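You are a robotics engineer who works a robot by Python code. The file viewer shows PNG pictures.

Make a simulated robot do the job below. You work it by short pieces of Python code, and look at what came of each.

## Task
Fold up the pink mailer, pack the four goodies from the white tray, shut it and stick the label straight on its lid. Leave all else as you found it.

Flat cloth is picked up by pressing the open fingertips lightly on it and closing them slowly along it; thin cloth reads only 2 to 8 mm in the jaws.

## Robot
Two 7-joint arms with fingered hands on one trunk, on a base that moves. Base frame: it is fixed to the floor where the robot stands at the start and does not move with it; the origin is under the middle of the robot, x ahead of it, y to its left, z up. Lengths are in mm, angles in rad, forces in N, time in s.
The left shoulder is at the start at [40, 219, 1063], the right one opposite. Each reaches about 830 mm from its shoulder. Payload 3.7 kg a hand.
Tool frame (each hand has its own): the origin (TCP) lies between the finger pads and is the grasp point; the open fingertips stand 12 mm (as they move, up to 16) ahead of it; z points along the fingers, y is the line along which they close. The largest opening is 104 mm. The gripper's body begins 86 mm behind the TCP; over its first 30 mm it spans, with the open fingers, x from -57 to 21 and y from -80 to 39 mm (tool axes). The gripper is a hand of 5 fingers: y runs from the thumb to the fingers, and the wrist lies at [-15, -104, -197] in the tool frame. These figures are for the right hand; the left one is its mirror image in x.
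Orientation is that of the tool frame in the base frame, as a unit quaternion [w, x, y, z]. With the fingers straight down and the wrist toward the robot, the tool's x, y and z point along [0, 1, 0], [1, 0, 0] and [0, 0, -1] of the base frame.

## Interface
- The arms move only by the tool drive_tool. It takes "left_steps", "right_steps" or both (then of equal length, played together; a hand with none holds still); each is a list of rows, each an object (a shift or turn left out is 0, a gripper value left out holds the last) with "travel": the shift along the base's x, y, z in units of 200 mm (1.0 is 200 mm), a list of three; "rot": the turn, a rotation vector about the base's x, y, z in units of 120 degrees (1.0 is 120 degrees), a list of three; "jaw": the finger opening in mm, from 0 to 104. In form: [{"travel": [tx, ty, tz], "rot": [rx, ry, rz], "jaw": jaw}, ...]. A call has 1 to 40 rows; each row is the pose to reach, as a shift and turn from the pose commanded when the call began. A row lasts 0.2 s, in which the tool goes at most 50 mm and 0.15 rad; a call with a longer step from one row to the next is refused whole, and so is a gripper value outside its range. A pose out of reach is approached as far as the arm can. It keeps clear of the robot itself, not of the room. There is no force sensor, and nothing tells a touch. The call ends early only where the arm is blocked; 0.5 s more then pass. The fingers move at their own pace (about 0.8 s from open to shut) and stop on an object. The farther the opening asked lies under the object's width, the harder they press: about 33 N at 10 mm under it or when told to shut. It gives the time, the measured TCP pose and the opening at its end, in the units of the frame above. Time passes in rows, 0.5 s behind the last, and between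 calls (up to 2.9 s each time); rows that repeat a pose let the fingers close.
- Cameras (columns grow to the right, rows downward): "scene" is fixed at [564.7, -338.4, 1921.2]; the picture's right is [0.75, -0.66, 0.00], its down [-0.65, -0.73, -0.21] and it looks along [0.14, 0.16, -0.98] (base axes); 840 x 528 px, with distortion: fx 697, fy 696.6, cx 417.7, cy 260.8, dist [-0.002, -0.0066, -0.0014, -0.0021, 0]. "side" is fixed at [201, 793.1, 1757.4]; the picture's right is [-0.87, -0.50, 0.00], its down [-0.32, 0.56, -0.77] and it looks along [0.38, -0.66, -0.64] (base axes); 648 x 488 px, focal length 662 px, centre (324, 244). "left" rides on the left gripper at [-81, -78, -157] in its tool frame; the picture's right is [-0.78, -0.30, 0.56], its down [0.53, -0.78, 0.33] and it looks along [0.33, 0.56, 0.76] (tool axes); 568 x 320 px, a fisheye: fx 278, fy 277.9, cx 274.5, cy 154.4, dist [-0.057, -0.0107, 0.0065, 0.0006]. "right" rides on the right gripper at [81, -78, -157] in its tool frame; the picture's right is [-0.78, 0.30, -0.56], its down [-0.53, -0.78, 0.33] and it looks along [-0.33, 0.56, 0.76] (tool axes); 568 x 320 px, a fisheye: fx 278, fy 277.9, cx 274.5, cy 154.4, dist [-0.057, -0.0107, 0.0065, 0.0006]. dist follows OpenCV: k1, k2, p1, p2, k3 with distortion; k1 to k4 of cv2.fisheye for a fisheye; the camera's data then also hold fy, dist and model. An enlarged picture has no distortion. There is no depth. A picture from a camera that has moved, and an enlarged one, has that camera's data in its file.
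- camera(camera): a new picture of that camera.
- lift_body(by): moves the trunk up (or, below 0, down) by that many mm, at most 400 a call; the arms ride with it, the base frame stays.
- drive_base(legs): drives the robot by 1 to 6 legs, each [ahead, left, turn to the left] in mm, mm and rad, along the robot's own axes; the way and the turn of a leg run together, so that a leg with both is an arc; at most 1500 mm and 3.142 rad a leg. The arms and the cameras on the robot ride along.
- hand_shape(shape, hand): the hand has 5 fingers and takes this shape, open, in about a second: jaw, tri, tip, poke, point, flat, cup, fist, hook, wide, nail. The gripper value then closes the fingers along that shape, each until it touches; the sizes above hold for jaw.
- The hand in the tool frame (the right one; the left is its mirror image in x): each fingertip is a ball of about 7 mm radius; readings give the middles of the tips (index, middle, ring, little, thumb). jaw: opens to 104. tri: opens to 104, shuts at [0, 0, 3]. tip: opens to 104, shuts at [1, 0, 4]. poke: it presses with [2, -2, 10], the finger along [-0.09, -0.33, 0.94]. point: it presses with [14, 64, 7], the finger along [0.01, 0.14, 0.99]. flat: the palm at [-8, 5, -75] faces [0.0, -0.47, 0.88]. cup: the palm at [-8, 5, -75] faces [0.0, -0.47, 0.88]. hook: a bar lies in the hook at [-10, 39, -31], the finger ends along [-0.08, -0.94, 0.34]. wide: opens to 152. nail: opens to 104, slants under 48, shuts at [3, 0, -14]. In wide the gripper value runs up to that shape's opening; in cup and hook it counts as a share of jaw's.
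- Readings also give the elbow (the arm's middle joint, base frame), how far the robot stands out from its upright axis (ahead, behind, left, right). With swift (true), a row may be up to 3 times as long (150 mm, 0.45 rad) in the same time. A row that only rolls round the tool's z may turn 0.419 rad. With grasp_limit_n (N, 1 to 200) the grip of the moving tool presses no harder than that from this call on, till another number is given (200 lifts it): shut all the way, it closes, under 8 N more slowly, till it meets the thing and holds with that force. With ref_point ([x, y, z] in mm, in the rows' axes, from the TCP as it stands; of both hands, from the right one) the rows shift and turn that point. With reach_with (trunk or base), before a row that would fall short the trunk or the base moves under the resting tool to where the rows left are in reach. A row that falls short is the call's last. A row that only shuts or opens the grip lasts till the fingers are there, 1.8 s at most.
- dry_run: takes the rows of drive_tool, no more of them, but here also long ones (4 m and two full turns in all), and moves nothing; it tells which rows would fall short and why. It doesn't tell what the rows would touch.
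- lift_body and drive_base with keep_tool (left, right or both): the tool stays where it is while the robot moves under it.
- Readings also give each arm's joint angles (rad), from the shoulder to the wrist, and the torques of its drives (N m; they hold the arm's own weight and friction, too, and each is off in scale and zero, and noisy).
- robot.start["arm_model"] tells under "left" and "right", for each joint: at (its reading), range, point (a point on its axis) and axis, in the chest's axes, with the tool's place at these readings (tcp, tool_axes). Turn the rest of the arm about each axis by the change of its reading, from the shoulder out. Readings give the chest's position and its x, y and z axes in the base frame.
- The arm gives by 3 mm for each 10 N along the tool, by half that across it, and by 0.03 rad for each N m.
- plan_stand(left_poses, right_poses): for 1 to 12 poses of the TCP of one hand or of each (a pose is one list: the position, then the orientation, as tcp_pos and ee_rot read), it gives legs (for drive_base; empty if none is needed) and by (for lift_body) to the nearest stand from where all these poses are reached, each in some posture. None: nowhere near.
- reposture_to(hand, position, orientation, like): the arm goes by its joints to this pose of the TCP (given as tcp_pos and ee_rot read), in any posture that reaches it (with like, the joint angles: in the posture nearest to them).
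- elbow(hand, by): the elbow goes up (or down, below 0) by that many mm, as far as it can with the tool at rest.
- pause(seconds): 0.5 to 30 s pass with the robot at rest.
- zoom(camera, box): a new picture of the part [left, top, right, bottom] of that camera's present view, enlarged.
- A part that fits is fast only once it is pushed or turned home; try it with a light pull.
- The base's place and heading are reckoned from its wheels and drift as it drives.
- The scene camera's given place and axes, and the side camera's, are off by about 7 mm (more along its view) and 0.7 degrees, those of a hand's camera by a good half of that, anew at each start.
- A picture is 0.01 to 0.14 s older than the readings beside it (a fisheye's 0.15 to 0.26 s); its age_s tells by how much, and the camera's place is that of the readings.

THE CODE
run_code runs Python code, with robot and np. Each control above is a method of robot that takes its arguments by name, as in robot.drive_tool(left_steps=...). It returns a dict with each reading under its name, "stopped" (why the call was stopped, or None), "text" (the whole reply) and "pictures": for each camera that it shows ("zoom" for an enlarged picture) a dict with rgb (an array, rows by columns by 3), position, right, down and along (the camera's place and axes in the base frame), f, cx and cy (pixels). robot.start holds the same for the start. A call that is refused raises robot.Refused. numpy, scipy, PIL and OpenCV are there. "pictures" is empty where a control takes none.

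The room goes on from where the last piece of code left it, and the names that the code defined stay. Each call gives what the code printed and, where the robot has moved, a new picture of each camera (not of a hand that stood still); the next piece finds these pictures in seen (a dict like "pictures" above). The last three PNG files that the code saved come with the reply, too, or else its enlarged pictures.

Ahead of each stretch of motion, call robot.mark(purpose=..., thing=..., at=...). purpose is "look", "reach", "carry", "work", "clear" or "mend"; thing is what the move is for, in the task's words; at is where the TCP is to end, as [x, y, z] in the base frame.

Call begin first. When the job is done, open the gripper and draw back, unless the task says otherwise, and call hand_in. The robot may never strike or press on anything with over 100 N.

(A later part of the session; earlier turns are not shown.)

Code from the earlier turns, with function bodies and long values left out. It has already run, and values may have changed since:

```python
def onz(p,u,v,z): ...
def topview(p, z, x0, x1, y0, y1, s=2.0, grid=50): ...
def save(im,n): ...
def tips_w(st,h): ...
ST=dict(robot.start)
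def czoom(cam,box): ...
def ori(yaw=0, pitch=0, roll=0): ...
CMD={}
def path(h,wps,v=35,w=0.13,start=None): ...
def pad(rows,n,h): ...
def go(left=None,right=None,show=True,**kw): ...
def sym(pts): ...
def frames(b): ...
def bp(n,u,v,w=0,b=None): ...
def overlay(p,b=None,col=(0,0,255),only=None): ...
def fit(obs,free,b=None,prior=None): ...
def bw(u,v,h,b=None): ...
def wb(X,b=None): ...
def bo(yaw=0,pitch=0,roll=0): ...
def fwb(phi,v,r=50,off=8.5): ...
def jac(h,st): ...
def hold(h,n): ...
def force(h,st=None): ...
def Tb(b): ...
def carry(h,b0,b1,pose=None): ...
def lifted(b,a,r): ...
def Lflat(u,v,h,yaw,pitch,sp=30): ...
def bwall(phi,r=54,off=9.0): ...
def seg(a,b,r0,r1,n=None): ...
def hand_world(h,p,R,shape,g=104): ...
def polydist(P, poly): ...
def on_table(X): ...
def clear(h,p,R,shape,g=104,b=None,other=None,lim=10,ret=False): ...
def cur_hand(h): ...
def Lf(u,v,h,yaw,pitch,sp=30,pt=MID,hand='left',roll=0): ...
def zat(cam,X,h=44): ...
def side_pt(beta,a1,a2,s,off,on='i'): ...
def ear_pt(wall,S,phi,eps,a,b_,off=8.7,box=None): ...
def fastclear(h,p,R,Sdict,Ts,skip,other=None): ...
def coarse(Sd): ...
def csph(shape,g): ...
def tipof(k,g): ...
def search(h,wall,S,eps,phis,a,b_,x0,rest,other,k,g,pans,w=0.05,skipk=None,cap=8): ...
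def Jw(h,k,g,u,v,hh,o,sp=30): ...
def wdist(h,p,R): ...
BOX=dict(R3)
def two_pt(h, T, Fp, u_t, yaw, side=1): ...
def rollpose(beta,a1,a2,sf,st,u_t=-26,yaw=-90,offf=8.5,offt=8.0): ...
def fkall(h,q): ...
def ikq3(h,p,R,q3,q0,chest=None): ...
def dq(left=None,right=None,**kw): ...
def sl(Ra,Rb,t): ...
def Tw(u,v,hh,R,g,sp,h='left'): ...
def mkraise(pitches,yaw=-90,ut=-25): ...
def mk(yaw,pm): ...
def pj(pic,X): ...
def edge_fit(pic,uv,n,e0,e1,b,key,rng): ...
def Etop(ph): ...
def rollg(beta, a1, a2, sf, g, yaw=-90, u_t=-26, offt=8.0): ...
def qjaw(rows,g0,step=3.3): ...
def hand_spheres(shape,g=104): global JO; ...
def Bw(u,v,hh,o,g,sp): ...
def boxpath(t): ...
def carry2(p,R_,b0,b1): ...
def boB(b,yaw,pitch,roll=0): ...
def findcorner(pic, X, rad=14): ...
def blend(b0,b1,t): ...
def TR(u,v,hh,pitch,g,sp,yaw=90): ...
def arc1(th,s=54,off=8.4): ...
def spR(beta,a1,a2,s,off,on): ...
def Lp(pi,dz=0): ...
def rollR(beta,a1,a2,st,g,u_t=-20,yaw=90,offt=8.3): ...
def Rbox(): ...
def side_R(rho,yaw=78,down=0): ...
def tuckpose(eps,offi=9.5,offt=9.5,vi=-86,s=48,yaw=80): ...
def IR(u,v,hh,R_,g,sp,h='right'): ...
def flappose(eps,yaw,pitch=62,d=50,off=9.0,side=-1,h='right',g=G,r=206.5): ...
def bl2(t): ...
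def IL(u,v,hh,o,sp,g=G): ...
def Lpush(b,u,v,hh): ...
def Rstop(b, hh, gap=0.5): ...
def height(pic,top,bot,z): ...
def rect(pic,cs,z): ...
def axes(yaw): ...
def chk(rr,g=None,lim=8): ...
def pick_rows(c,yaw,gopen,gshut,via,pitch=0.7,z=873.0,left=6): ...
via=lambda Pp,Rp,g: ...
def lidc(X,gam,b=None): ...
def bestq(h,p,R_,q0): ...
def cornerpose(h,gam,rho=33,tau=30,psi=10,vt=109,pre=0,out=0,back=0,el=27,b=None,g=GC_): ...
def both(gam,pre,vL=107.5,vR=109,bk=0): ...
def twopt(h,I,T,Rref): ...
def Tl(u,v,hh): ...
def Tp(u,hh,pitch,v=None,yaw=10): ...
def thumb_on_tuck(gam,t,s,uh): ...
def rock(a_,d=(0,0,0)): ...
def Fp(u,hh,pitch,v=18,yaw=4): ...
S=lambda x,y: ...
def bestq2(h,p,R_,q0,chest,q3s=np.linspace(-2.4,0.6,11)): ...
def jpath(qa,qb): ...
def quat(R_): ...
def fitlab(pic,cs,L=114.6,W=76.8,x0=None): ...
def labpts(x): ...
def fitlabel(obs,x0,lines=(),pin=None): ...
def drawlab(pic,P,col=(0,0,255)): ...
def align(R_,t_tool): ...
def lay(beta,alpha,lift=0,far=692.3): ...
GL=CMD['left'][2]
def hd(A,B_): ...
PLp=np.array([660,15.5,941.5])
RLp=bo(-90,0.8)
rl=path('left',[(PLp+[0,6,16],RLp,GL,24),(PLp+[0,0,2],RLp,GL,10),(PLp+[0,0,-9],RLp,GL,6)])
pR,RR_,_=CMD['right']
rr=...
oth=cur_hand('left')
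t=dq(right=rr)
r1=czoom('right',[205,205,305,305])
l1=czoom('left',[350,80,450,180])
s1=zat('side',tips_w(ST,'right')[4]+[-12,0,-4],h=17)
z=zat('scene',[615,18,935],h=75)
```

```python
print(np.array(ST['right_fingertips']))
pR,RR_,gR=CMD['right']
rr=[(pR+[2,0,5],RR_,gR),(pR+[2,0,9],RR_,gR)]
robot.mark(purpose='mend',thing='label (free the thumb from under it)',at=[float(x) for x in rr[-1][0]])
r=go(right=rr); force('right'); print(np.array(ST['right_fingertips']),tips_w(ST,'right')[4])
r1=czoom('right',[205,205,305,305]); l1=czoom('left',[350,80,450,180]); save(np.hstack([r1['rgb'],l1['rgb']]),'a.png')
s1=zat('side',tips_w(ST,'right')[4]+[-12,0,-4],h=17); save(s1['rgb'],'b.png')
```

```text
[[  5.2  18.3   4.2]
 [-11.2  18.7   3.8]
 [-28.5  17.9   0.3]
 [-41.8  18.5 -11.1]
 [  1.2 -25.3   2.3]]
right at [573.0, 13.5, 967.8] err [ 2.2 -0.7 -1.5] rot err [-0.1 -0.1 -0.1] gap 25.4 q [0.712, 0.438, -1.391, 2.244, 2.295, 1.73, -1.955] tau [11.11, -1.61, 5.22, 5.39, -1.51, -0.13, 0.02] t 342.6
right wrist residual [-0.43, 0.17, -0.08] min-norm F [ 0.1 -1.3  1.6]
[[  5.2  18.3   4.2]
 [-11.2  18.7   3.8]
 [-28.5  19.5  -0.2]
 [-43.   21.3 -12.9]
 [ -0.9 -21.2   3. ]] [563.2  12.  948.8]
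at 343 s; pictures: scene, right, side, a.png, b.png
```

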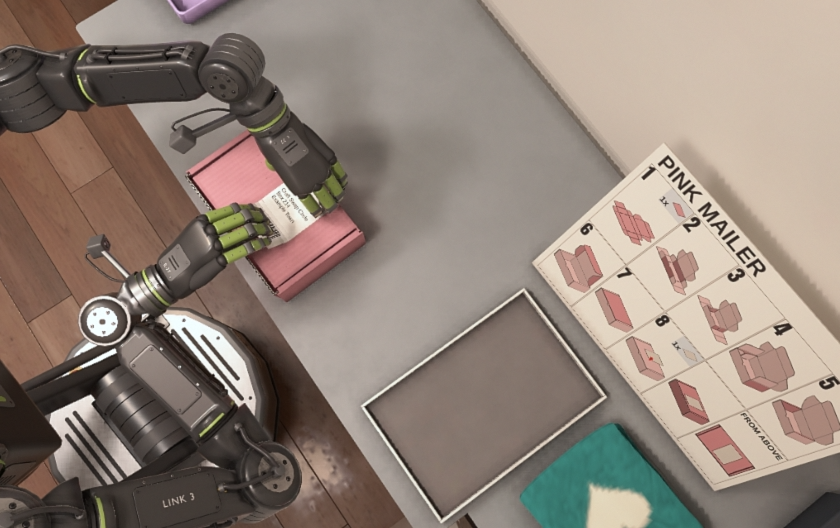

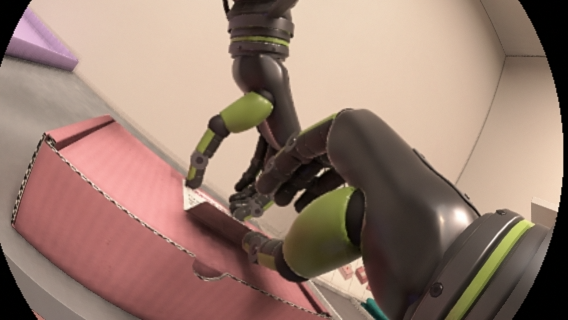

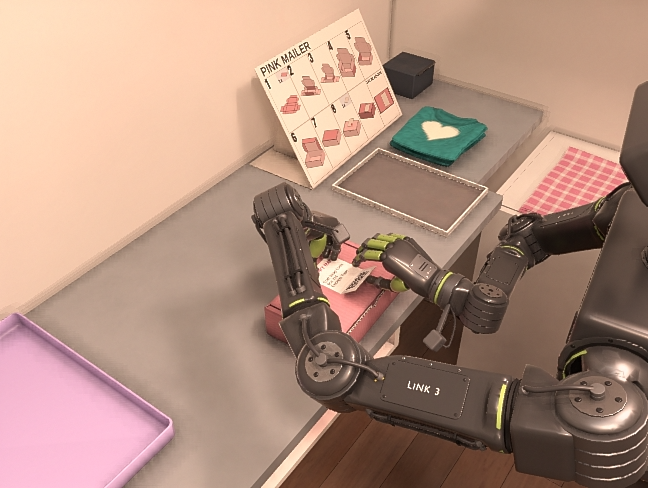

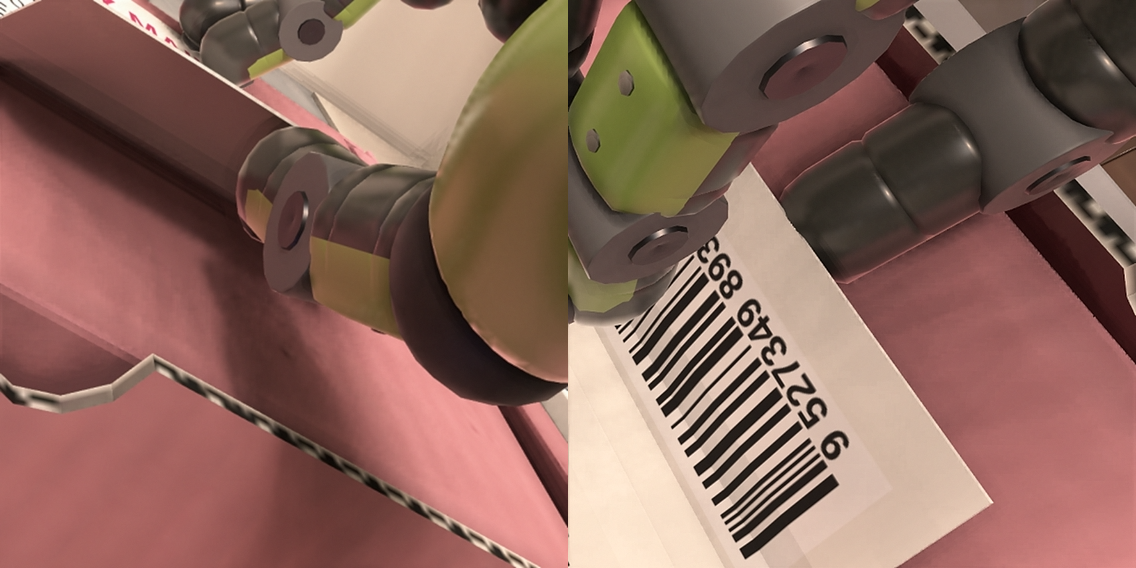

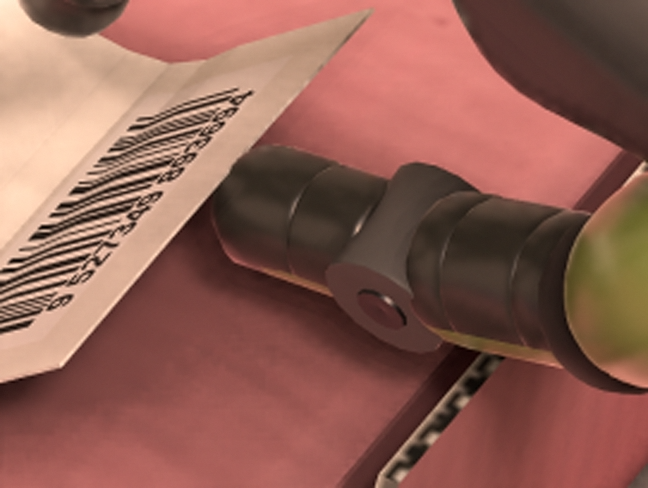

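```python
zb0=zat('scene',[615,18,935],h=75)
pR,RR_,gR=CMD['right']
rr=[(pR+[-5,0,0],RR_,gR),(pR+[-11,-1,0],RR_,gR)]
robot.mark(purpose='clear',thing='label',at=[float(x) for x in rr[-1][0]])
r=go(right=rr); force('right'); print(np.array(ST['right_fingertips'])[4],tips_w(ST,'right')[4])
r1=czoom('right',[205,205,305,305]); l1=czoom('left',[350,80,450,180]); save(np.hstack([r1['rgb'],l1['rgb']]),'a.png')
s1=zat('side',tips_w(ST,'right')[4]+[0,0,-4],h=17); save(s1['rgb'],'b.png')
z=zat('scene',[615,18,935],h=75); save(np.vstack([zb0['rgb'],z['rgb']]),'c.png')
```

```text
right at [559.5, 13.1, 970.3] err [-0.3 -0.1  1. ] rot err [-0.1  0.1  0.2] gap 23.4 q [0.658, 0.431, -1.37, 2.276, 2.25, 1.723, -1.997] tau [10.13, -0.77, 4.68, 4.5, -1.16, -0.29, 0.04] t 343.5
right wrist residual [-0.09, 0.05, -0.06] min-norm F [ 0.  -0.4  0.3]
[ -1.3 -18.8   2.6] [550.7  11.2 953.5]
at 343 s; pictures: scene, right, side, a.png, b.png, c.png
```

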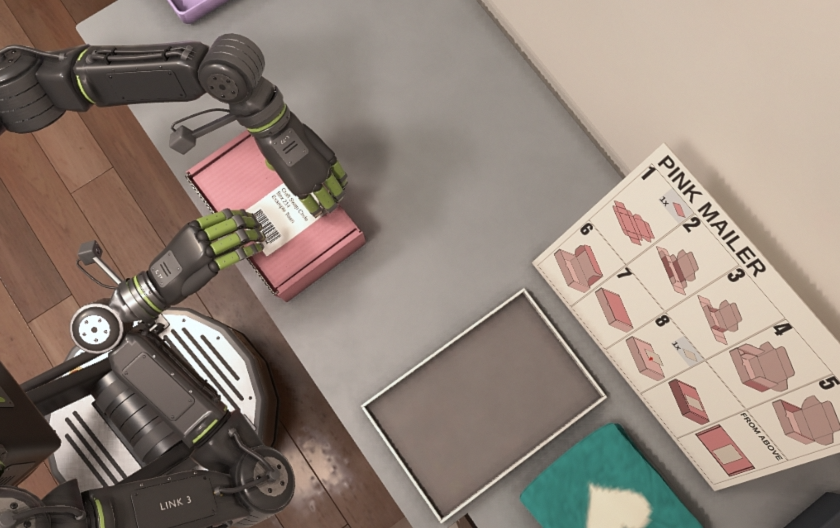

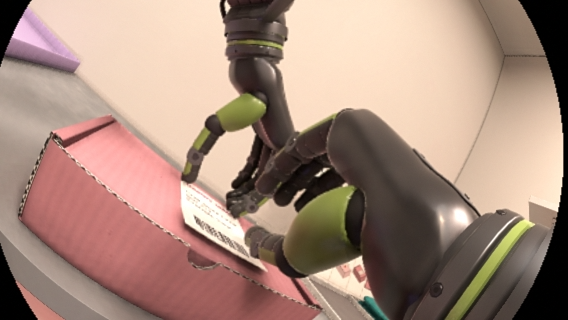

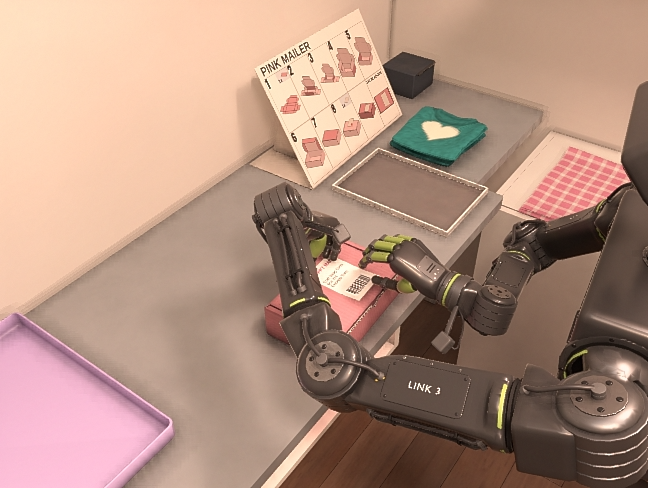

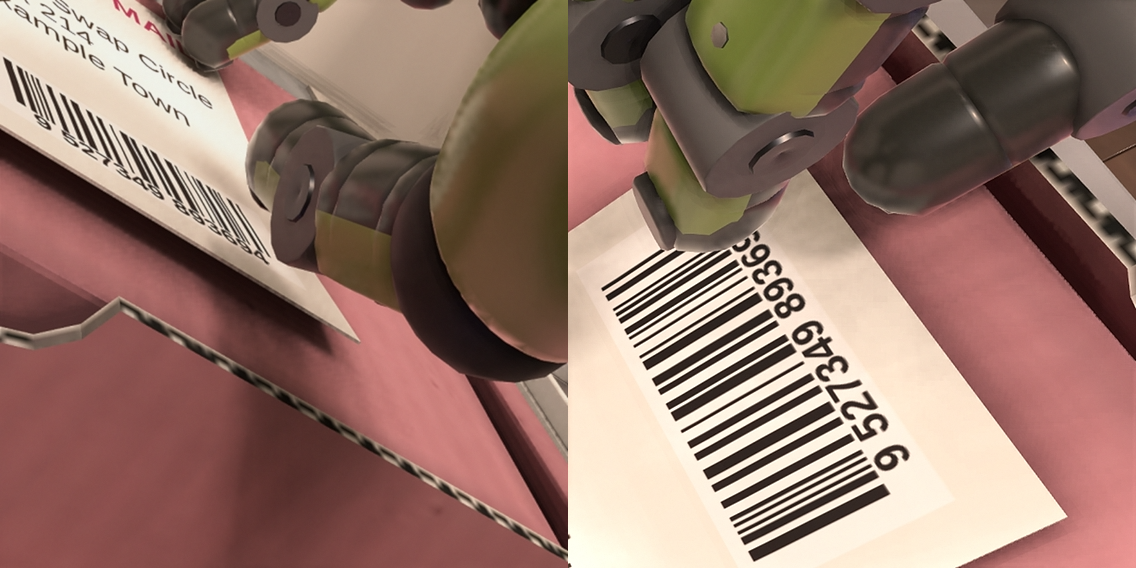

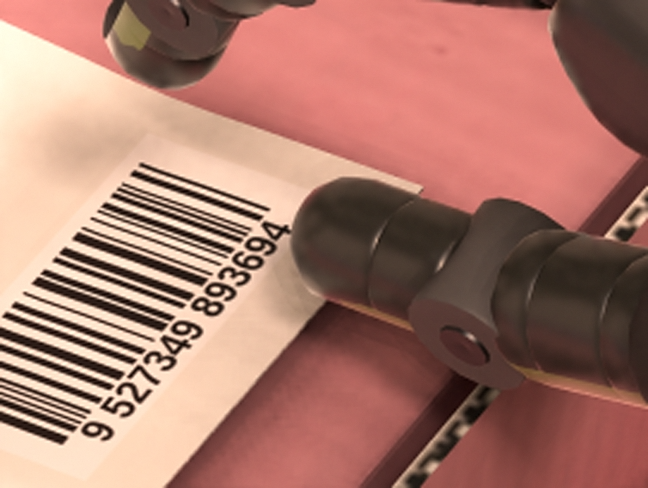

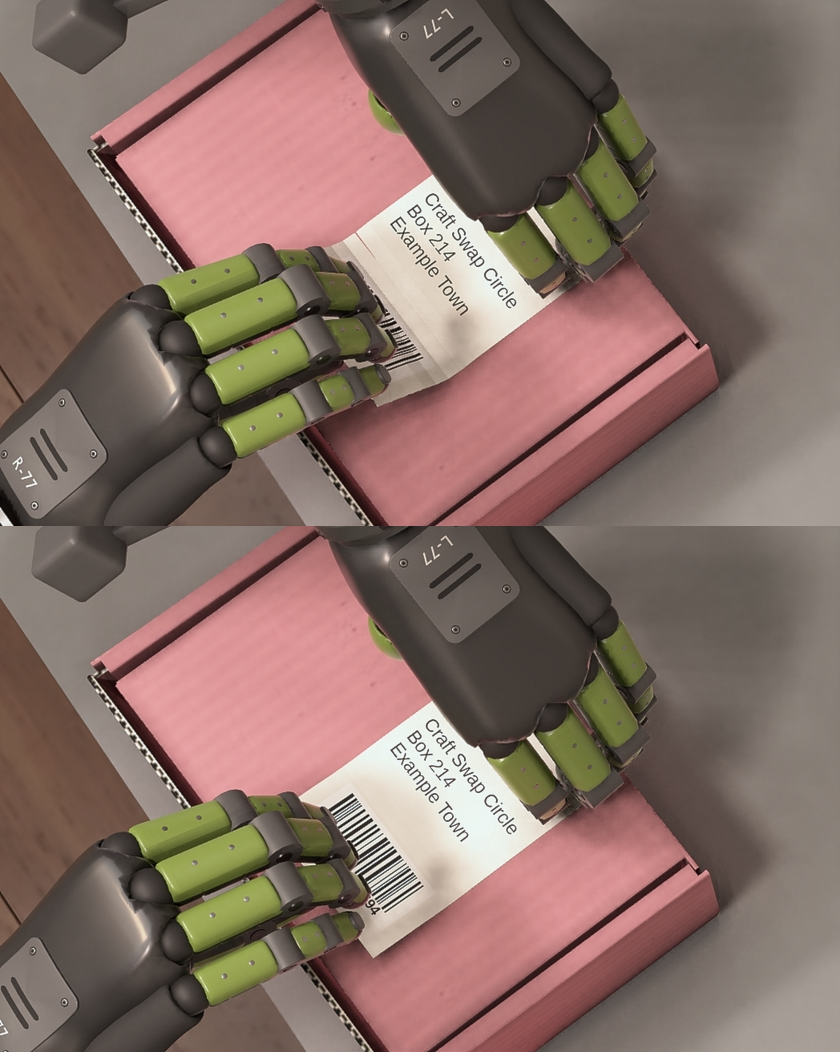

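```python
BR=onz(z,686,334,930.5); RE=onz(z,440,524,927); BE=onz(z,628,254,930.5); FLc=onz(z,118,155,926.5); LE=onz(z,322,12,929)
print(BR.round(1),FLc.round(1),hd(RE,BR),hd(FLc,LE))
NR=onz(z,373,431,931); print('near right',NR.round(1),'right edge',hd(onz(z,450,370,928.5),onz(z,530,306,930)),'left edge',hd(onz(z,345,242,928.5),onz(z,430,177,929.5)))
yw=(hd(RE,BR)+hd(FLc,LE))/2; cen=(BR+FLc)/2; BOX.update(x=cen[0]+1.3,y=cen[1],yaw=yw); print(BOX['x'],BOX['y'],yw,wb(NR))
print([wb(x).round(1) for x in tips_w(ST,'left')])
lidh=lambda u:69.2-(70-u)*0.028
vL=wb(NR)[1]+38.4; RLp=bo(-90,0.8)
def Lp(u,dz): return (bw(u,vL,lidh(u)+11+dz),RLp,GL)
pL=CMD['left'][0]
rl=path('left',[(pL+[0,0,19],None,GL,10),(Lp(-12,17)[0],RLp,GL,26),(Lp(-42,12)[0],RLp,GL,22),(Lp(-45,2)[0],RLp,GL,10),(Lp(-45,-8)[0],RLp,GL,6)])
pR,RR_,gR=CMD['right']
rr=path('right',[(pR+[8,-36,16],RR_,gR,30),(np.array([606,-120,1005.]),RR_,34,44),(np.array([630,-230,1015.]),RR_,50,42)]); rr=qjaw(rr,gR)
n=max(len(rl),len(rr))
for l,r_ in zip(pad(rl,n,'left'),pad(rr,n,'right')): print(l[0].round(0),r_[0].round(0),round(wdist('right',r_[0],r_[1])),clear('right',r_[0],r_[1],'jaw',r_[2],other=hand_world('left',l[0],l[1],'jaw',GL),lim=25))
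print(dq(left=pad(rl,n,'left'),right=pad(rr,n,'right')))
```

```text
[678.4 -76.7 930.5] [549.8 144.  926.5] -2.97 -4.43
near right [555.2 -22.8 931. ] right edge -1.79 left edge -2.4
615.4243050332233 33.614608992482914 -3.7 [-56.4 -60.1  68.7]
[array([ 39.9, -49.5,  76.6]), array([ 56.8, -47.7,  76.3]), array([ 73.8, -47.4,  80.4]), array([ 87.8, -48. ,  93. ]), array([45.3, 12.7, 76.7])]
[660.  16. 944.] [565. -10. 981.] 280 
[660.  16. 951.] [574. -40. 990.] 267 
[646.  15. 955.] [590. -78. 998.] 262 
[616.  13. 957.] [ 605. -117. 1005.] 263 
[591.  13. 956.] [ 615. -155. 1009.] 267 
[572.  15. 952.] [ 624. -192. 1013.] 276 
[569.  15. 943.] [ 630. -230. 1015.] 288 
[569.  15. 936.] [ 630. -230. 1015.] 288 
[569.  15. 931.] [ 630. -230. 1015.] 288 
every row is in reach
at 343 s; pictures: scene, side
```

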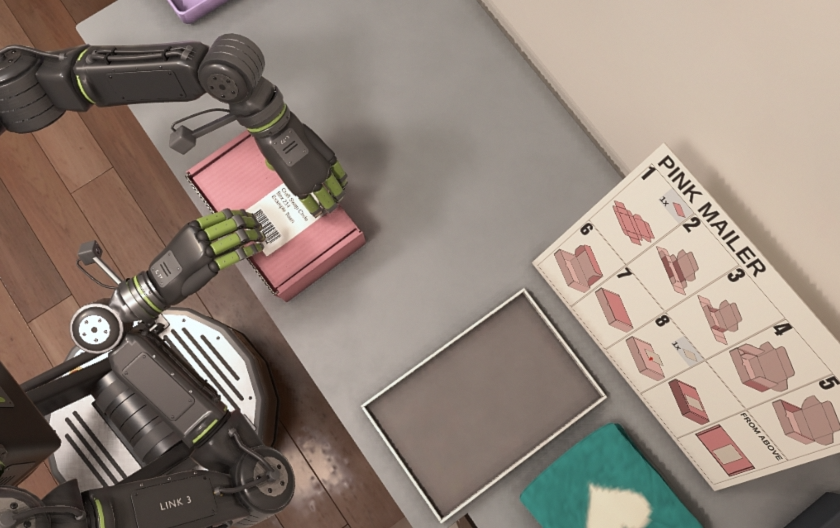

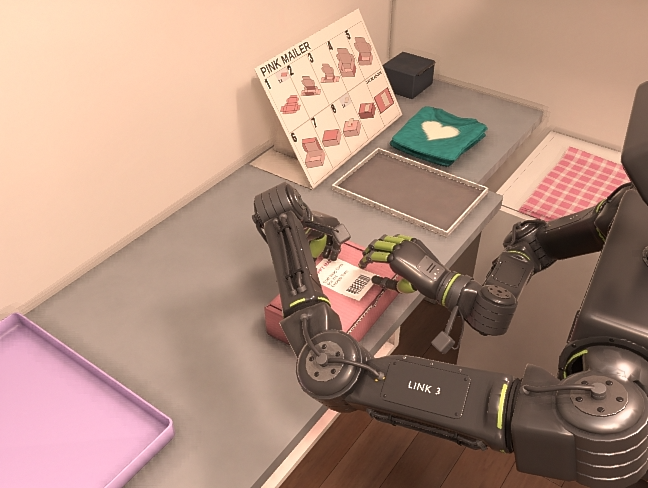

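```python
robot.mark(purpose='work',thing='label (press its near end down)',at=[float(x) for x in rl[-1][0]])
r=go(left=rl,right=rr); print([wb(x).round(1) for x in tips_w(ST,'left')]); force('left')
z=zat('scene',[615,25,935],h=75); save(z['rgb'],'a.png'); save(topview(z,929.5,520,710,-100,170,s=4,grid=0),'b.png')
l1=czoom('left',[200,90,400,290]); save(l1['rgb'],'c.png')
```

```text
left at [569.6, 13.3, 938.9] err [ 0.5 -1.5  7.6] rot err [ 0.3 -0.3 -0.2] gap 44.4 q [1.218, 0.258, -1.115, 1.515, 1.51, -1.316, -0.518] tau [11.25, -1.89, 1.93, 1.19, -0.51, -0.36, 0.08] t 346.5
right at [628.8, -231.8, 1016.2] err [-1.2 -1.8  1.2] rot err [-0.1 -0.   0.1] gap 49.3 q [0.651, 1.309, -1.002, 2.311, 2.662, 1.086, -1.534] tau [8.97, 5.95, 6.67, 2.49, -0.91, 0.24, 0.06] t 346.5
[array([-50.3, -53.4,  73.1]), array([-33.4, -54. ,  73.6]), array([-16.3, -53.3,  77. ]), array([ -2.4, -54.8,  89.5]), array([-44.4,   6.5,  72.5])]
left wrist residual [-0.73, -0.8, -0.19] min-norm F [ 1.4  4.  -2.3]
at 347 s; pictures: scene, right, left, side, a.png, b.png, c.png
```

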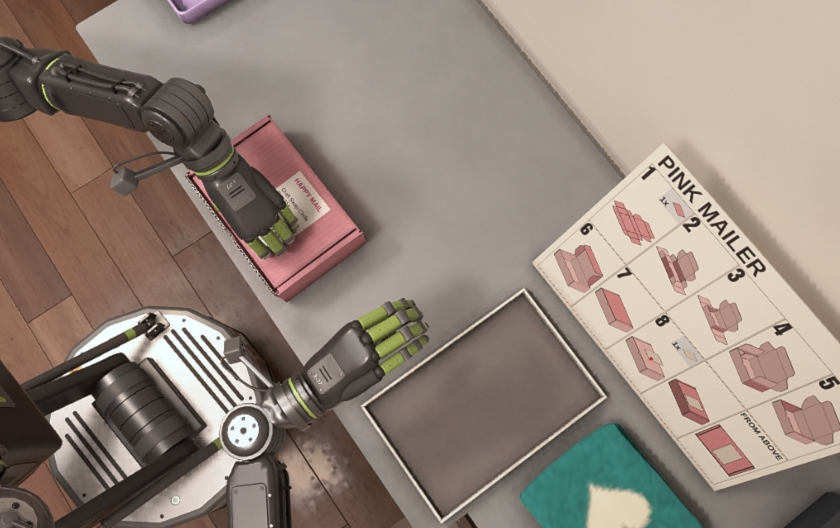

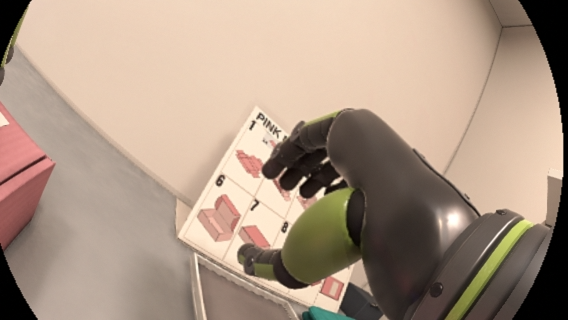

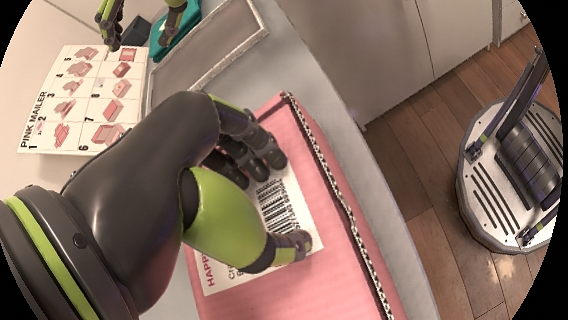

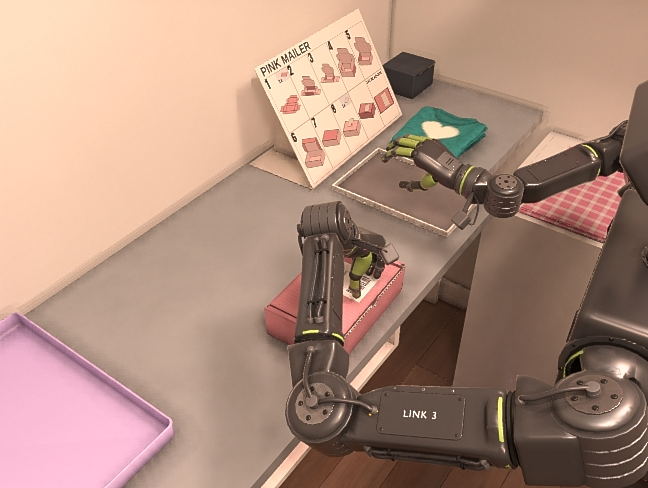

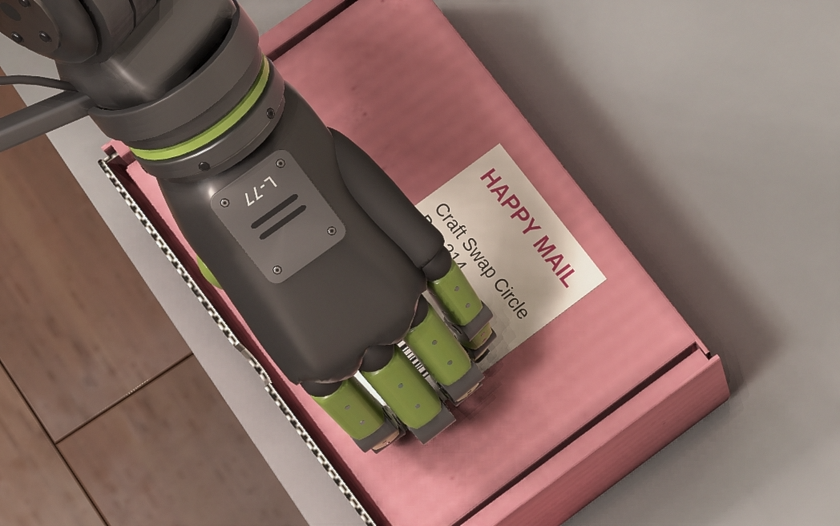

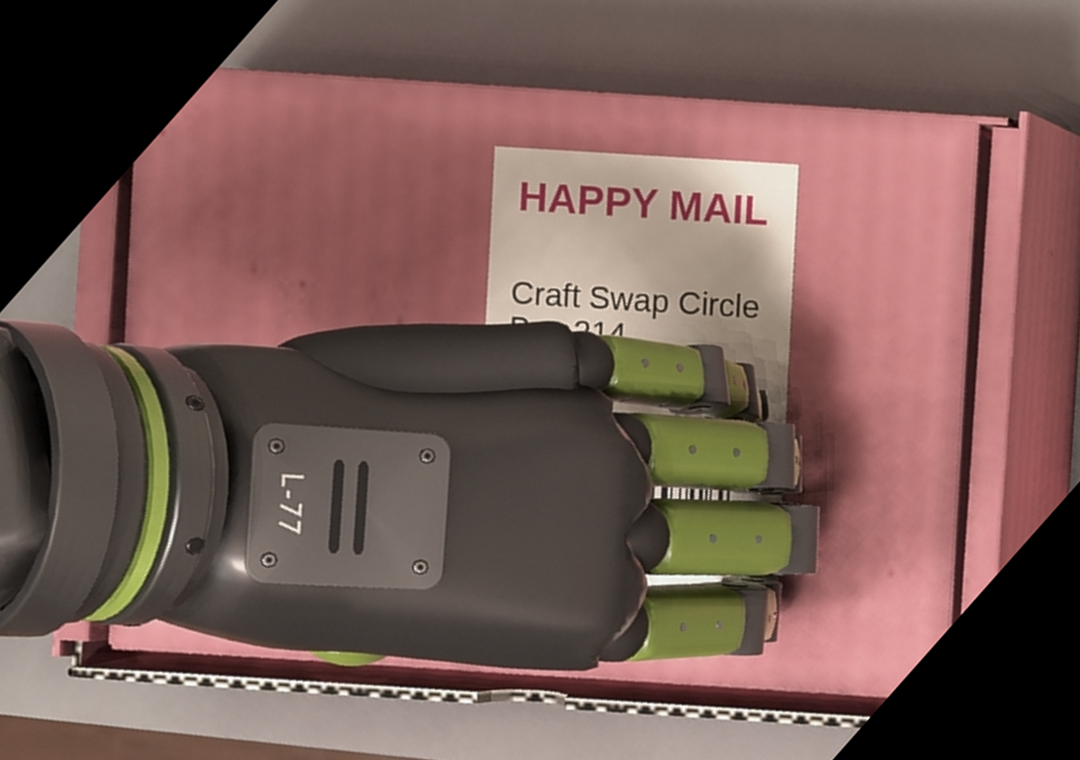

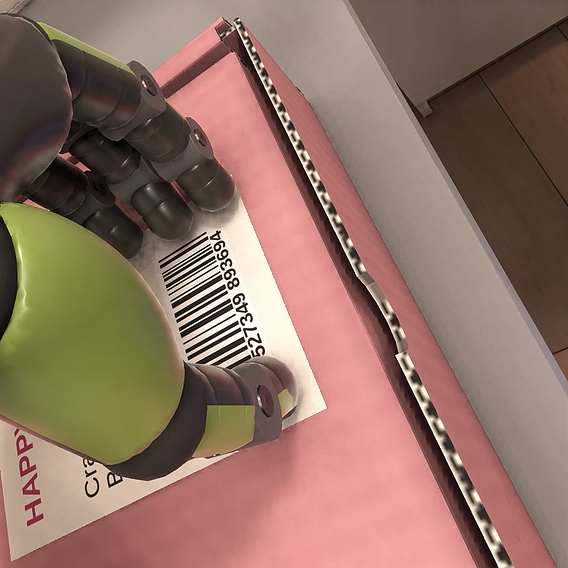

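```python
vL+=1.2
rl=[Lp(-40,-6.5),Lp(-28,-6),Lp(-14,-6),Lp(0,-6),Lp(10,-5),Lp(14,6)]
rl+=path('left',[(bw(12,vL+20,112),RLp,GL,26),(np.array([600,150,1020.]),ori(-80,10),56,42),(np.array([570,260,1040.]),ori(-70,15),70,42)],start=list(rl[-1]))
rl=qjaw(rl,GL); t=dq(left=rl); print(t,len(rl))
if t.startswith('every'):
    robot.mark(purpose='work',thing='label (smooth it down)',at=[float(x) for x in rl[4][0]])
    r=go(left=rl[:6])
    l1=czoom('left',[200,60,440,300]); save(l1['rgb'],'c.png')
    robot.mark(purpose='clear',thing='label',at=[float(x) for x in rl[-1][0]])
    r=go(left=rl[6:])
    z=zat('scene',[630,30,925],h=105); save(z['rgb'],'a.png'); s1=zat('side',[630,30,900],h=75); save(s1['rgb'],'b.png')
```

```text
every row is in reach 14
left at [629.7, 13.4, 948.3] err [1.6 1.2 1.4] rot err [-0.1 -0.1 -0.1] gap 44.5 q [1.29, 0.168, -1.096, 1.204, 1.58, -1.342, -0.724] tau [18.77, -2.53, 7.05, 3.65, 0.6, 0.39, 0.24] t 348.8
left at [571.0, 262.7, 1041.9] err [1.  2.7 1.9] rot err [ 0.  -0.4  0.1] gap 69.9 q [1.042, 1.012, -0.682, 1.862, 1.85, -1.243, -0.504] tau [13.82, 2.12, 7.03, 1.52, 0.45, 0.6, 0.29] t 351.0
at 351 s; pictures: scene, left, side, c.png, a.png, b.png
```

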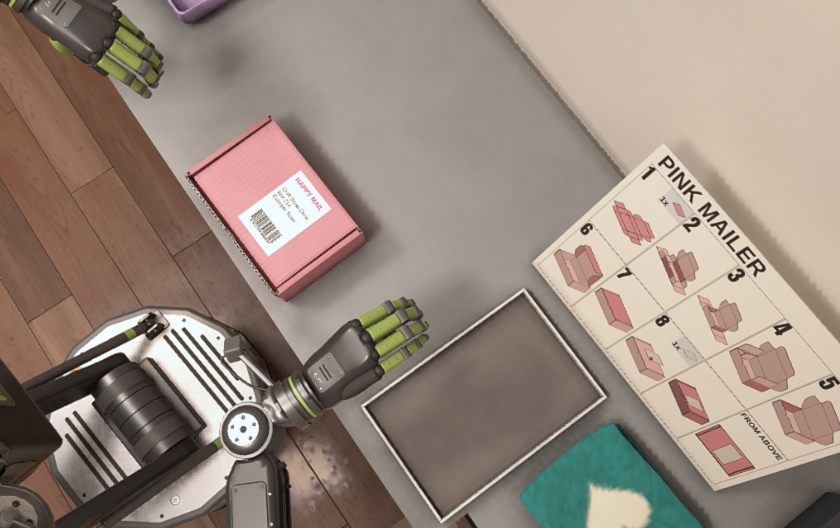

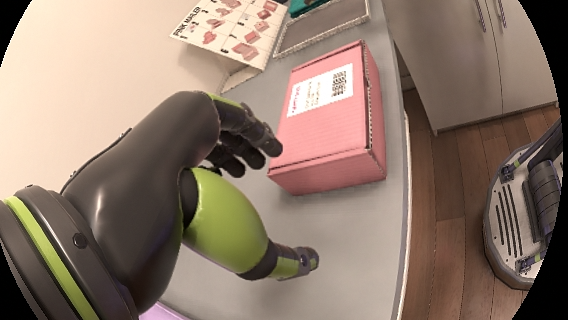

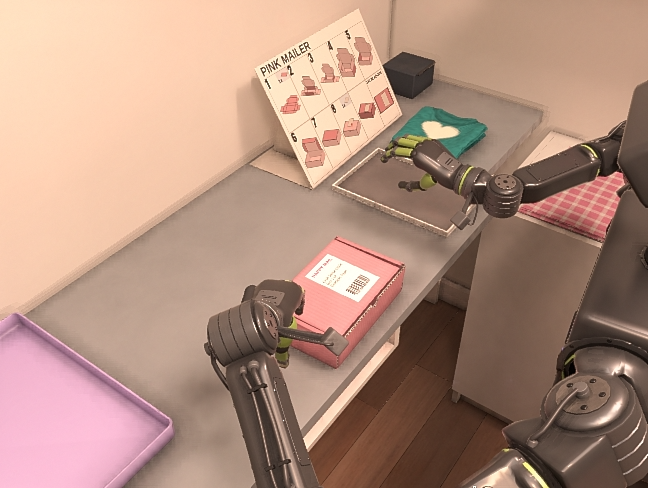

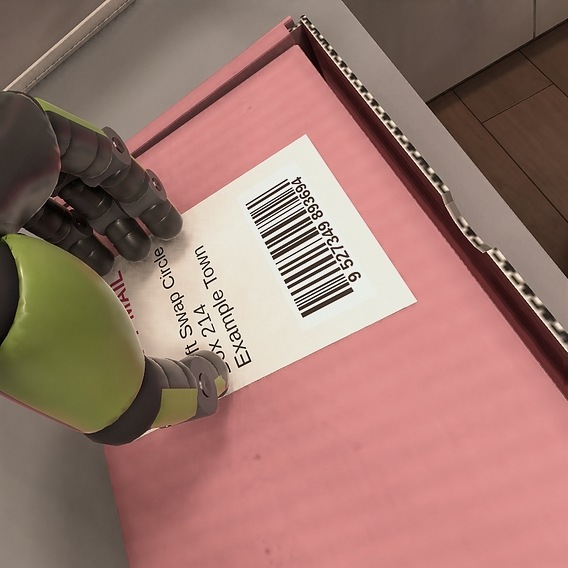

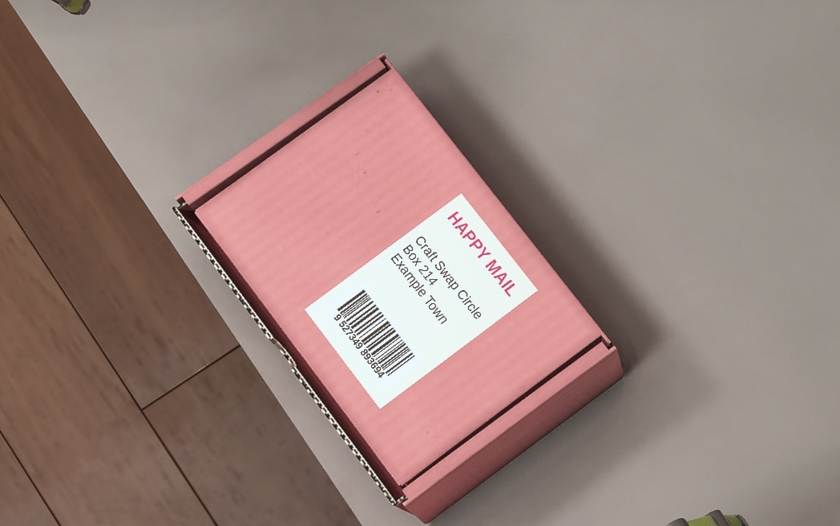

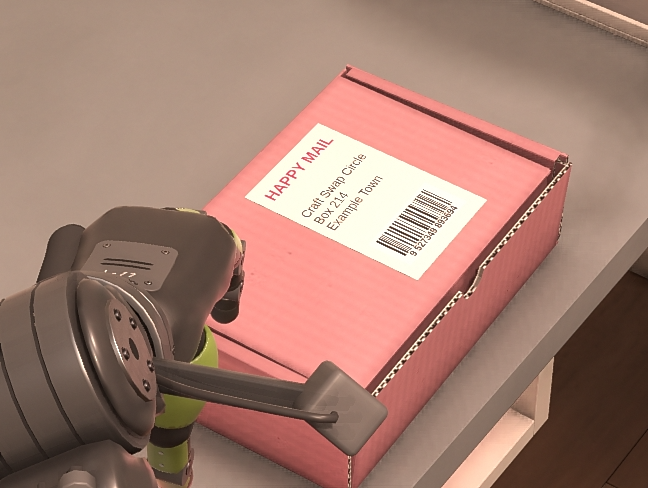

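```python
from PIL import Image
r1=robot.camera(camera="scene"); r2=robot.camera(camera="side")
p1=r1["pictures"]["scene"]; p2=r2["pictures"]["side"]
Image.fromarray(np.asarray(p1["rgb"]).astype(np.uint8)).save("final_scene.png")
def proj_(p,P):
    d=np.array(P,float)-np.array(p["position"],float)
    z=d@np.array(p["along"]); 
    return p["cx"]+p["f"]*(d@np.array(p["right"]))/z, p["cy"]+p["f"]*(d@np.array(p["down"]))/z
try:
    print(BOX)
except Exception as e: print(e)
for nm,p,h in (("scene",p1,130),("side",p2,110)):
    u,v=proj_(p,[615,34,800])
    H,W=np.asarray(p["rgb"]).shape[:2]
    box=[int(max(0,u-h)),int(max(0,v-h)),int(min(W,u+h)),int(min(H,v+h))]
    print(nm,u,v,box)
    z=robot.zoom(camera=nm,box=box)
    Image.fromarray(np.asarray(z["pictures"]["zoom"]["rgb"]).astype(np.uint8)).save(f"final_{nm}_zoom.png")
```

```text
{'F': 88, 'B': 93, 'lid': 89, 'tuck': 88, 'eFL': 90, 'eBL': 90, 'oL': 90, 'sL': 90, 'iL': 90, 'dL': 89, 'eFR': 90, 'eBR': 90, 'oR': 90, 'sR': 90, 'iR': 90, 'dR': 89, 'x': np.float64(615.4243050332233), 'y': np.float64(33.614608992482914), 'z': 862.3, 'yaw': -3.7, 'pitch': 0, 'roll': 0}
scene 292.0223123894335 220.42388091698948 [162, 90, 422, 350]
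side 333.59408808464883 336.2279147149255 [223, 226, 443, 446]
at 351 s; pictures: final_scene.png, final_scene_zoom.png, final_side_zoom.png
```

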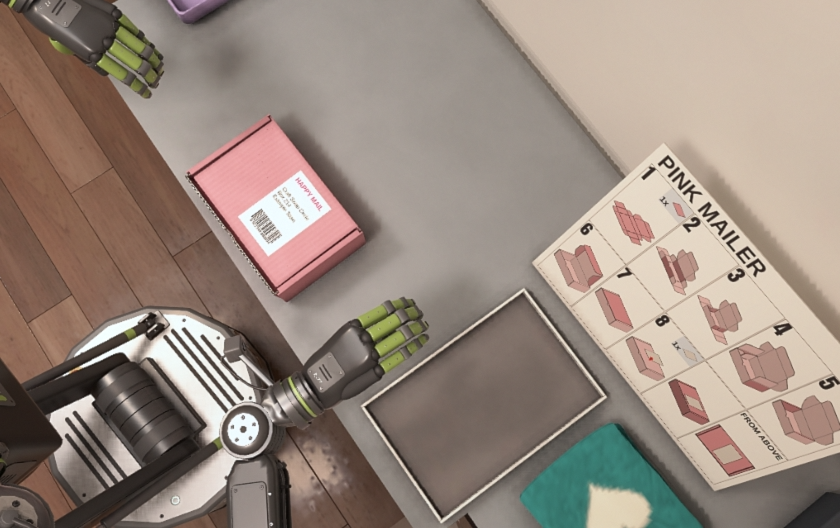

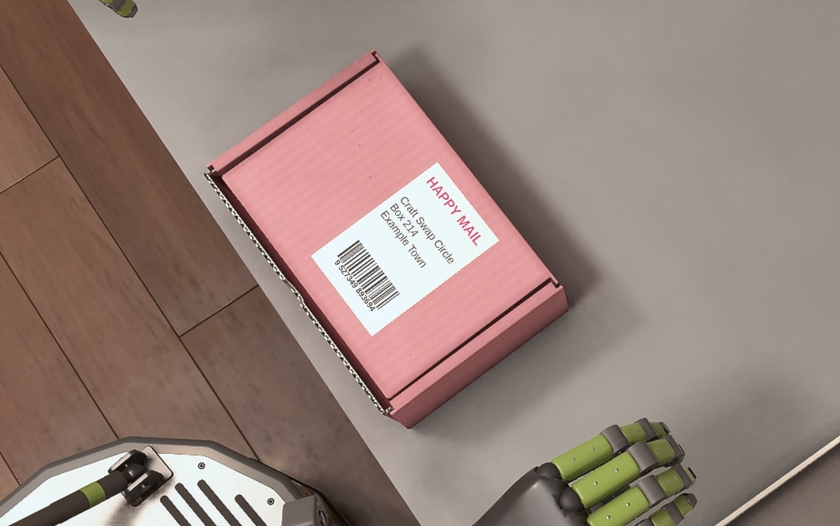

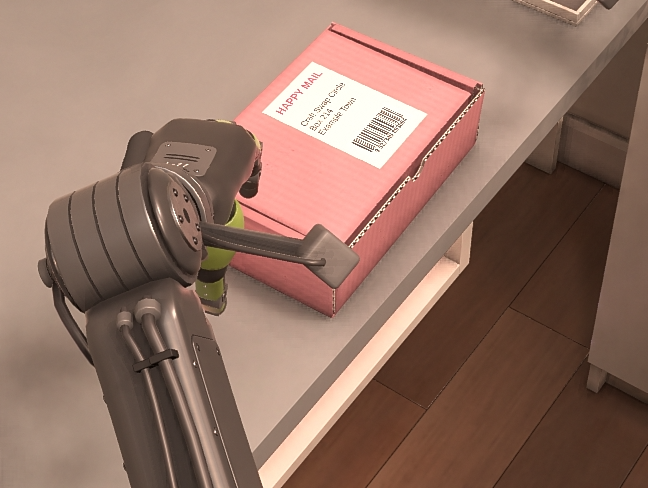

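Request:
hand_in()

```text
Handed in.
```

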